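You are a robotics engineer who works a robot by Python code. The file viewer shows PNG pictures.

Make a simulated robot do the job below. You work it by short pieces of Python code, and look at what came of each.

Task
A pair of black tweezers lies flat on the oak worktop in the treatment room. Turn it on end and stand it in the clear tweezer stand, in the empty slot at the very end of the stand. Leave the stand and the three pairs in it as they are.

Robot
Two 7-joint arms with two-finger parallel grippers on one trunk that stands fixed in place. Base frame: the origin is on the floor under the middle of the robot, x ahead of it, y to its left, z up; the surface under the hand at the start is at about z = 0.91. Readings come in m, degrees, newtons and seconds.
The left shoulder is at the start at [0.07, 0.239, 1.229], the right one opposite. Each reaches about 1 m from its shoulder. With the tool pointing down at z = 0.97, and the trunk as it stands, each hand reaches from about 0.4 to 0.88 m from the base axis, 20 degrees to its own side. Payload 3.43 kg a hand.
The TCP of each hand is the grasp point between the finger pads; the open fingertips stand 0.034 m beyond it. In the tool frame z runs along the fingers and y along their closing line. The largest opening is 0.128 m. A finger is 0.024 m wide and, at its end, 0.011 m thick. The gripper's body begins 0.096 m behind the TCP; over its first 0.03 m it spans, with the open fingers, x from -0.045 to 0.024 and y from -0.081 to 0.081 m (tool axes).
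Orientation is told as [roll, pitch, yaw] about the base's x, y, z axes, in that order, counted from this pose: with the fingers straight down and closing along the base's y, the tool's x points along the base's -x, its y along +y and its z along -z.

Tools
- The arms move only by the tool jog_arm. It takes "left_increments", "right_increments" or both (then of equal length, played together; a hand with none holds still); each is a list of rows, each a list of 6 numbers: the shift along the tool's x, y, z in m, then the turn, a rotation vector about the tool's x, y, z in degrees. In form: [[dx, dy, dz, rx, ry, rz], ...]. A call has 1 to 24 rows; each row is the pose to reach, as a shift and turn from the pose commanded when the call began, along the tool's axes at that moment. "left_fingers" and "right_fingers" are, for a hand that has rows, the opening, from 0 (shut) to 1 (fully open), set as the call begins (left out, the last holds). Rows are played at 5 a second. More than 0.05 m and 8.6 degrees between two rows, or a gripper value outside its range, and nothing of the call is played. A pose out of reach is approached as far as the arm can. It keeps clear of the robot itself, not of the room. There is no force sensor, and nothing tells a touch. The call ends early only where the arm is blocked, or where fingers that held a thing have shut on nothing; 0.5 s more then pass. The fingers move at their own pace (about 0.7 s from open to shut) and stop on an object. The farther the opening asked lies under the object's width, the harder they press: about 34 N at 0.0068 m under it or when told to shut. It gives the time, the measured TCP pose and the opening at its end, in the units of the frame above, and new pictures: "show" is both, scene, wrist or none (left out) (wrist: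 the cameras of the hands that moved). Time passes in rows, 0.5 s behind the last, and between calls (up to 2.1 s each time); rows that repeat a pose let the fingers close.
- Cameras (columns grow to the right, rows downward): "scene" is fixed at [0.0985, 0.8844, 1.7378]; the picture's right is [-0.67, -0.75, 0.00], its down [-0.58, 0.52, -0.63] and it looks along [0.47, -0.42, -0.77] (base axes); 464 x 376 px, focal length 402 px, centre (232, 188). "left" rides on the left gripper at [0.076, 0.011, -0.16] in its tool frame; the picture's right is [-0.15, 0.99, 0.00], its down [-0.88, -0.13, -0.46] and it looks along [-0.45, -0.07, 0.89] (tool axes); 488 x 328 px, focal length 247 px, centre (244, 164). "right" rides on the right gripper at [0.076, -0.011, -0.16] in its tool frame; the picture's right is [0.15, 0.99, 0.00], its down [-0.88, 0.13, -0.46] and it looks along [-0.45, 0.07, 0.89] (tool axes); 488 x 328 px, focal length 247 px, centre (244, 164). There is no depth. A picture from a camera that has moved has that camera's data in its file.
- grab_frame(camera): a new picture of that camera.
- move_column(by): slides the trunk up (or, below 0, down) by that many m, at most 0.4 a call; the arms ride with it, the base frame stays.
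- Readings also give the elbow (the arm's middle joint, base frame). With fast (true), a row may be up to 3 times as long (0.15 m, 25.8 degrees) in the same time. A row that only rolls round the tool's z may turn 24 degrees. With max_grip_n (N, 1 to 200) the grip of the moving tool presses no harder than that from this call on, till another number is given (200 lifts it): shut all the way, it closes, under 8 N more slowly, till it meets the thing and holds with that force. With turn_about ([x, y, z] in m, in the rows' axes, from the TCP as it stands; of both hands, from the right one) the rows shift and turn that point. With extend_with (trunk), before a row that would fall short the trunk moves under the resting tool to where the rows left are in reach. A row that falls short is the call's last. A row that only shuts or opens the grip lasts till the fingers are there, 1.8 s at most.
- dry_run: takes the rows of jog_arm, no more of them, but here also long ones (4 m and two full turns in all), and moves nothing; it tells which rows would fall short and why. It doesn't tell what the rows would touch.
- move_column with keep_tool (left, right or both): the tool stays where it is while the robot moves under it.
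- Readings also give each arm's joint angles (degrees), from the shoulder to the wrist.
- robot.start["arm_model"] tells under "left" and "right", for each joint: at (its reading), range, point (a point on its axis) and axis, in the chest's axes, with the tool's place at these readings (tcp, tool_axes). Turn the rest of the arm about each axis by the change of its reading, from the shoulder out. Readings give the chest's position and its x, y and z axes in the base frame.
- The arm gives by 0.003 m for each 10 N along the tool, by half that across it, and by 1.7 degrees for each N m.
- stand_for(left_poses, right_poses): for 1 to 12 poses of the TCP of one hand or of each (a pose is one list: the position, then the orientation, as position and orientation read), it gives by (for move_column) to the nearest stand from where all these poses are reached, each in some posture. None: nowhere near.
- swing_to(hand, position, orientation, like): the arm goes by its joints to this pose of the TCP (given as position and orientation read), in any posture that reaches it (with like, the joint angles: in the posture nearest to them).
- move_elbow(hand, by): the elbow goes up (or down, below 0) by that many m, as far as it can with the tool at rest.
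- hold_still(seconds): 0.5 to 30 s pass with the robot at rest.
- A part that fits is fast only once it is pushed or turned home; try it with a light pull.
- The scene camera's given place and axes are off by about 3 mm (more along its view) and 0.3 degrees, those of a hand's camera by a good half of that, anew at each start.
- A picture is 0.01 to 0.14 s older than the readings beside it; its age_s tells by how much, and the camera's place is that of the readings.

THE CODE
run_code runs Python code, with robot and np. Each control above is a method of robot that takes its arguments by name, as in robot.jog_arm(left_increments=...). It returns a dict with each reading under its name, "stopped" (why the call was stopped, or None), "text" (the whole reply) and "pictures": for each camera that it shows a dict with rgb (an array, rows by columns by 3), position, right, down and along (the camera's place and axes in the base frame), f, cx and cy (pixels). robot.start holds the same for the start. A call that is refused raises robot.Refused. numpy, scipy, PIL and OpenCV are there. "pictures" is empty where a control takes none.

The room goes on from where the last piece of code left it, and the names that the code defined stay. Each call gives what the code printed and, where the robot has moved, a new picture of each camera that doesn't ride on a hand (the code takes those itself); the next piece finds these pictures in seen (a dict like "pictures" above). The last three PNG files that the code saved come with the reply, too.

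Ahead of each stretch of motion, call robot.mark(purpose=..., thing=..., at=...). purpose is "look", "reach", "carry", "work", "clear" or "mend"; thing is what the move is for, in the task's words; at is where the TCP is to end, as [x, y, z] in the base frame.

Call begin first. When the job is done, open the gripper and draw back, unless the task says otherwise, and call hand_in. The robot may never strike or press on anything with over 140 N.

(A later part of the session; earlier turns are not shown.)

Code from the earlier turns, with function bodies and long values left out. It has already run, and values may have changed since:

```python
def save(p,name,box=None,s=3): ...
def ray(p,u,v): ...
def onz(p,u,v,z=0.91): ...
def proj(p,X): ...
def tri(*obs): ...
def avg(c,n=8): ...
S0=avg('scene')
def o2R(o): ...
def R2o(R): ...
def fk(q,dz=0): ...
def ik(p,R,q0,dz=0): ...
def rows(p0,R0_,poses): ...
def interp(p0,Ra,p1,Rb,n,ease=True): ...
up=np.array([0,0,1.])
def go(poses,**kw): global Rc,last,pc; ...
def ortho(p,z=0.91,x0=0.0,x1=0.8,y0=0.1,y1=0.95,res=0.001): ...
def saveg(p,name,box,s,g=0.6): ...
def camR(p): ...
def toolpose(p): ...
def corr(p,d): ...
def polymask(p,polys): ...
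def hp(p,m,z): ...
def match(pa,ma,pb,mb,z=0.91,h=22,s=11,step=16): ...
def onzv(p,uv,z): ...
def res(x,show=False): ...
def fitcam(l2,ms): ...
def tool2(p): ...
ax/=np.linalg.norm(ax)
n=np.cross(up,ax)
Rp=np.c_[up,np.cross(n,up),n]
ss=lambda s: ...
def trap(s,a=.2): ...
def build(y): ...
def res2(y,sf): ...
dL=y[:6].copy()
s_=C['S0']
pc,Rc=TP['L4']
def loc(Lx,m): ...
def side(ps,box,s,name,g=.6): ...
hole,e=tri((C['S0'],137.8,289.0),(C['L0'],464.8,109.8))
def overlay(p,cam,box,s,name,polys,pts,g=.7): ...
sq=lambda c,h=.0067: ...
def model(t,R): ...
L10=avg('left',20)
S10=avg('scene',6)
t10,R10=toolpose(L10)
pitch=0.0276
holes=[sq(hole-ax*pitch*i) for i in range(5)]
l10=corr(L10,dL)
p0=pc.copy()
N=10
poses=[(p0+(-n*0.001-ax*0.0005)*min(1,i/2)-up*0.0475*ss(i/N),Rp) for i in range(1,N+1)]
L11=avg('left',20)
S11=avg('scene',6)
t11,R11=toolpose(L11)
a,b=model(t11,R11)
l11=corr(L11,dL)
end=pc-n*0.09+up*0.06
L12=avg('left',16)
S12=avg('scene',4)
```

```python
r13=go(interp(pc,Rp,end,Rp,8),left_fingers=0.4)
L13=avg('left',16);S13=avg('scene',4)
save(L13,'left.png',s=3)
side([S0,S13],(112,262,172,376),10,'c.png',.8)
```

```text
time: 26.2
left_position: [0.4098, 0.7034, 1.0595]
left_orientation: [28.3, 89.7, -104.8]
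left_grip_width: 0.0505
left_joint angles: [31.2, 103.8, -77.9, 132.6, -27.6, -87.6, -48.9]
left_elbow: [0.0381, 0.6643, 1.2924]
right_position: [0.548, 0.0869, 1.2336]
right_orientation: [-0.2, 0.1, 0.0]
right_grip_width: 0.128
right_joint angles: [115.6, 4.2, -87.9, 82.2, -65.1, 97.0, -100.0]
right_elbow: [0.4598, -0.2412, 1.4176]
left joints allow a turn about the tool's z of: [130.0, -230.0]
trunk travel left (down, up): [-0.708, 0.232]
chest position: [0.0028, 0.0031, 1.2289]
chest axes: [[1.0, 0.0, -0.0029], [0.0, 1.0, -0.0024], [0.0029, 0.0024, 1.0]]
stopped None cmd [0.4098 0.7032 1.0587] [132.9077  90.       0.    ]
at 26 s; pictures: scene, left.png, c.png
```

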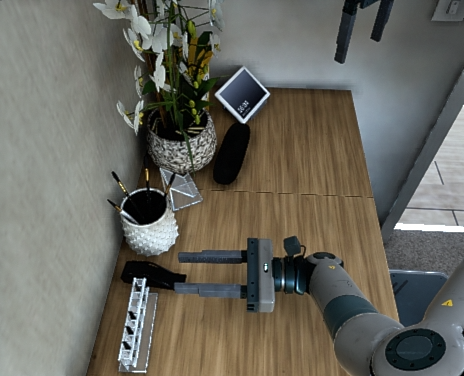

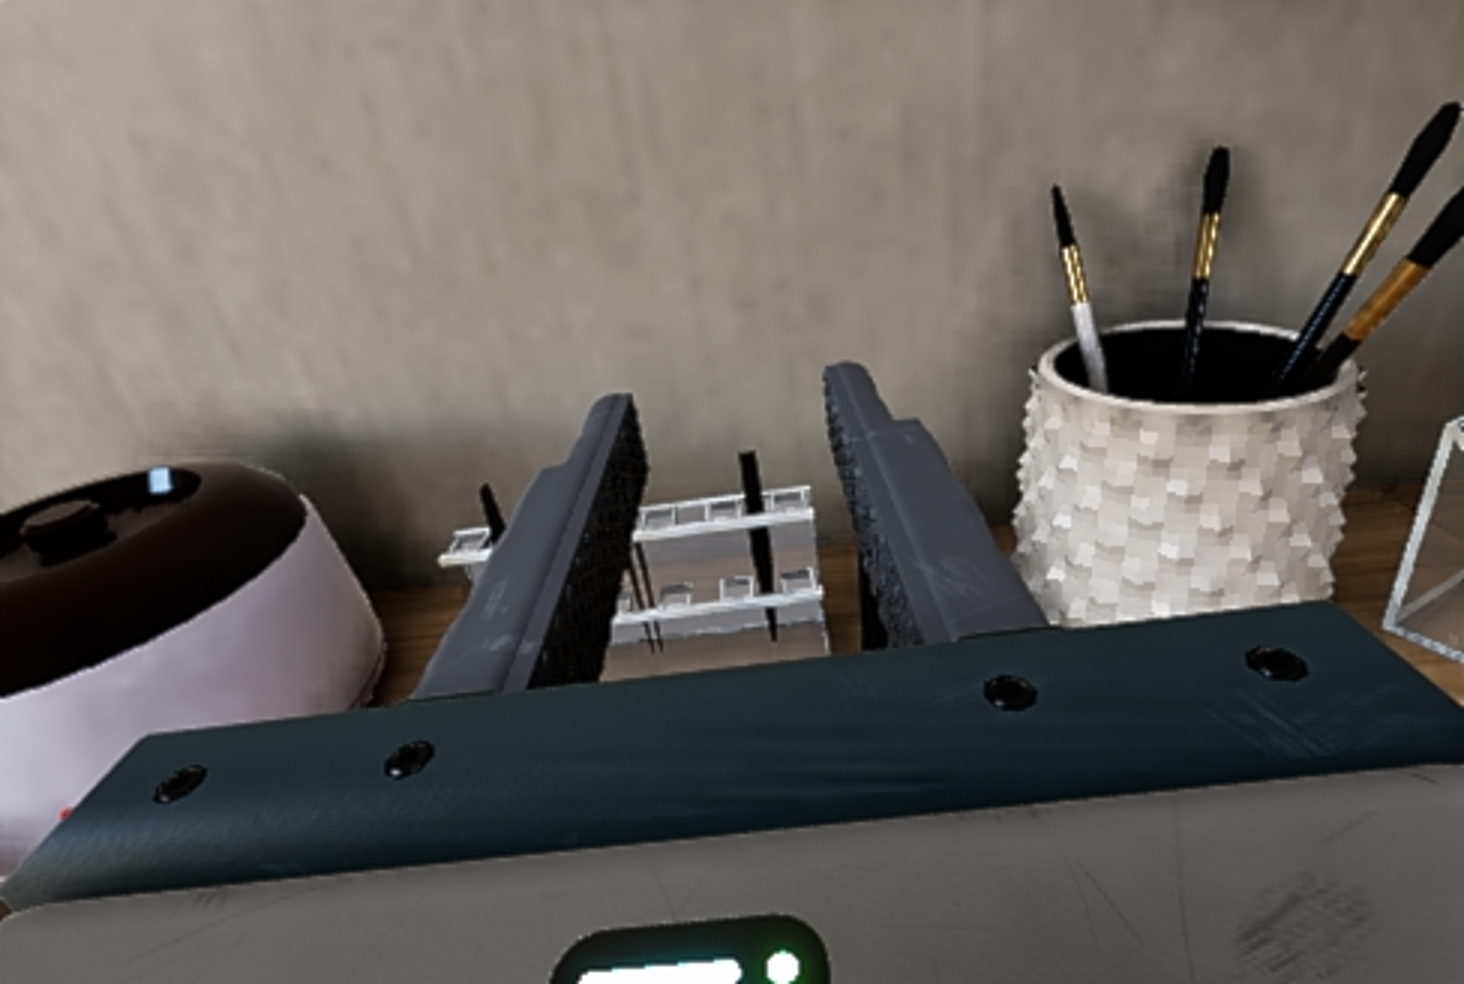

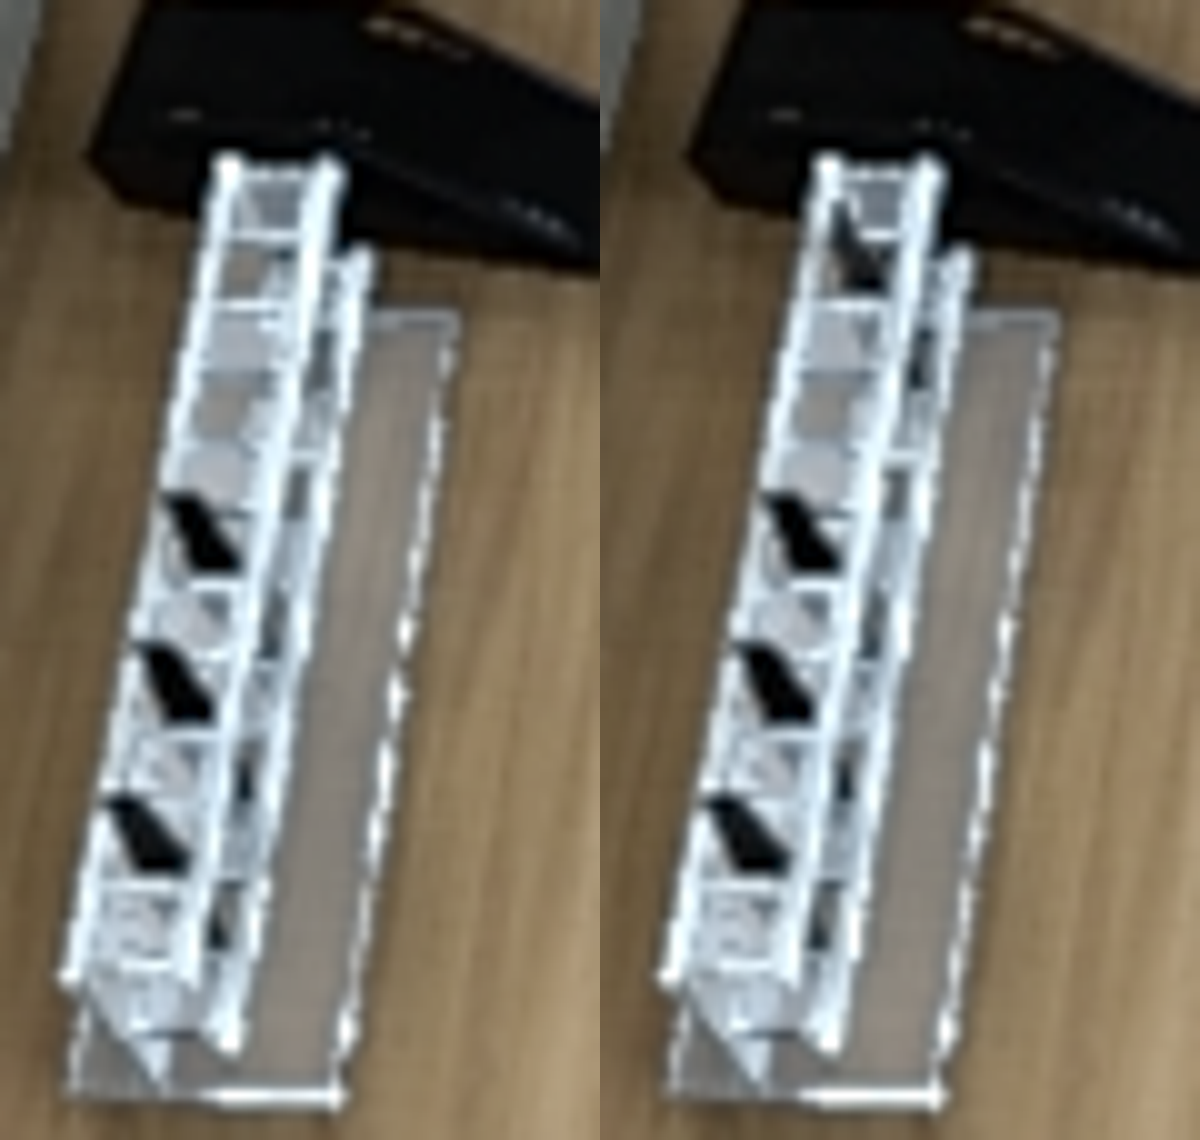

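Request:
hand_in()

```text
Handed in.
```

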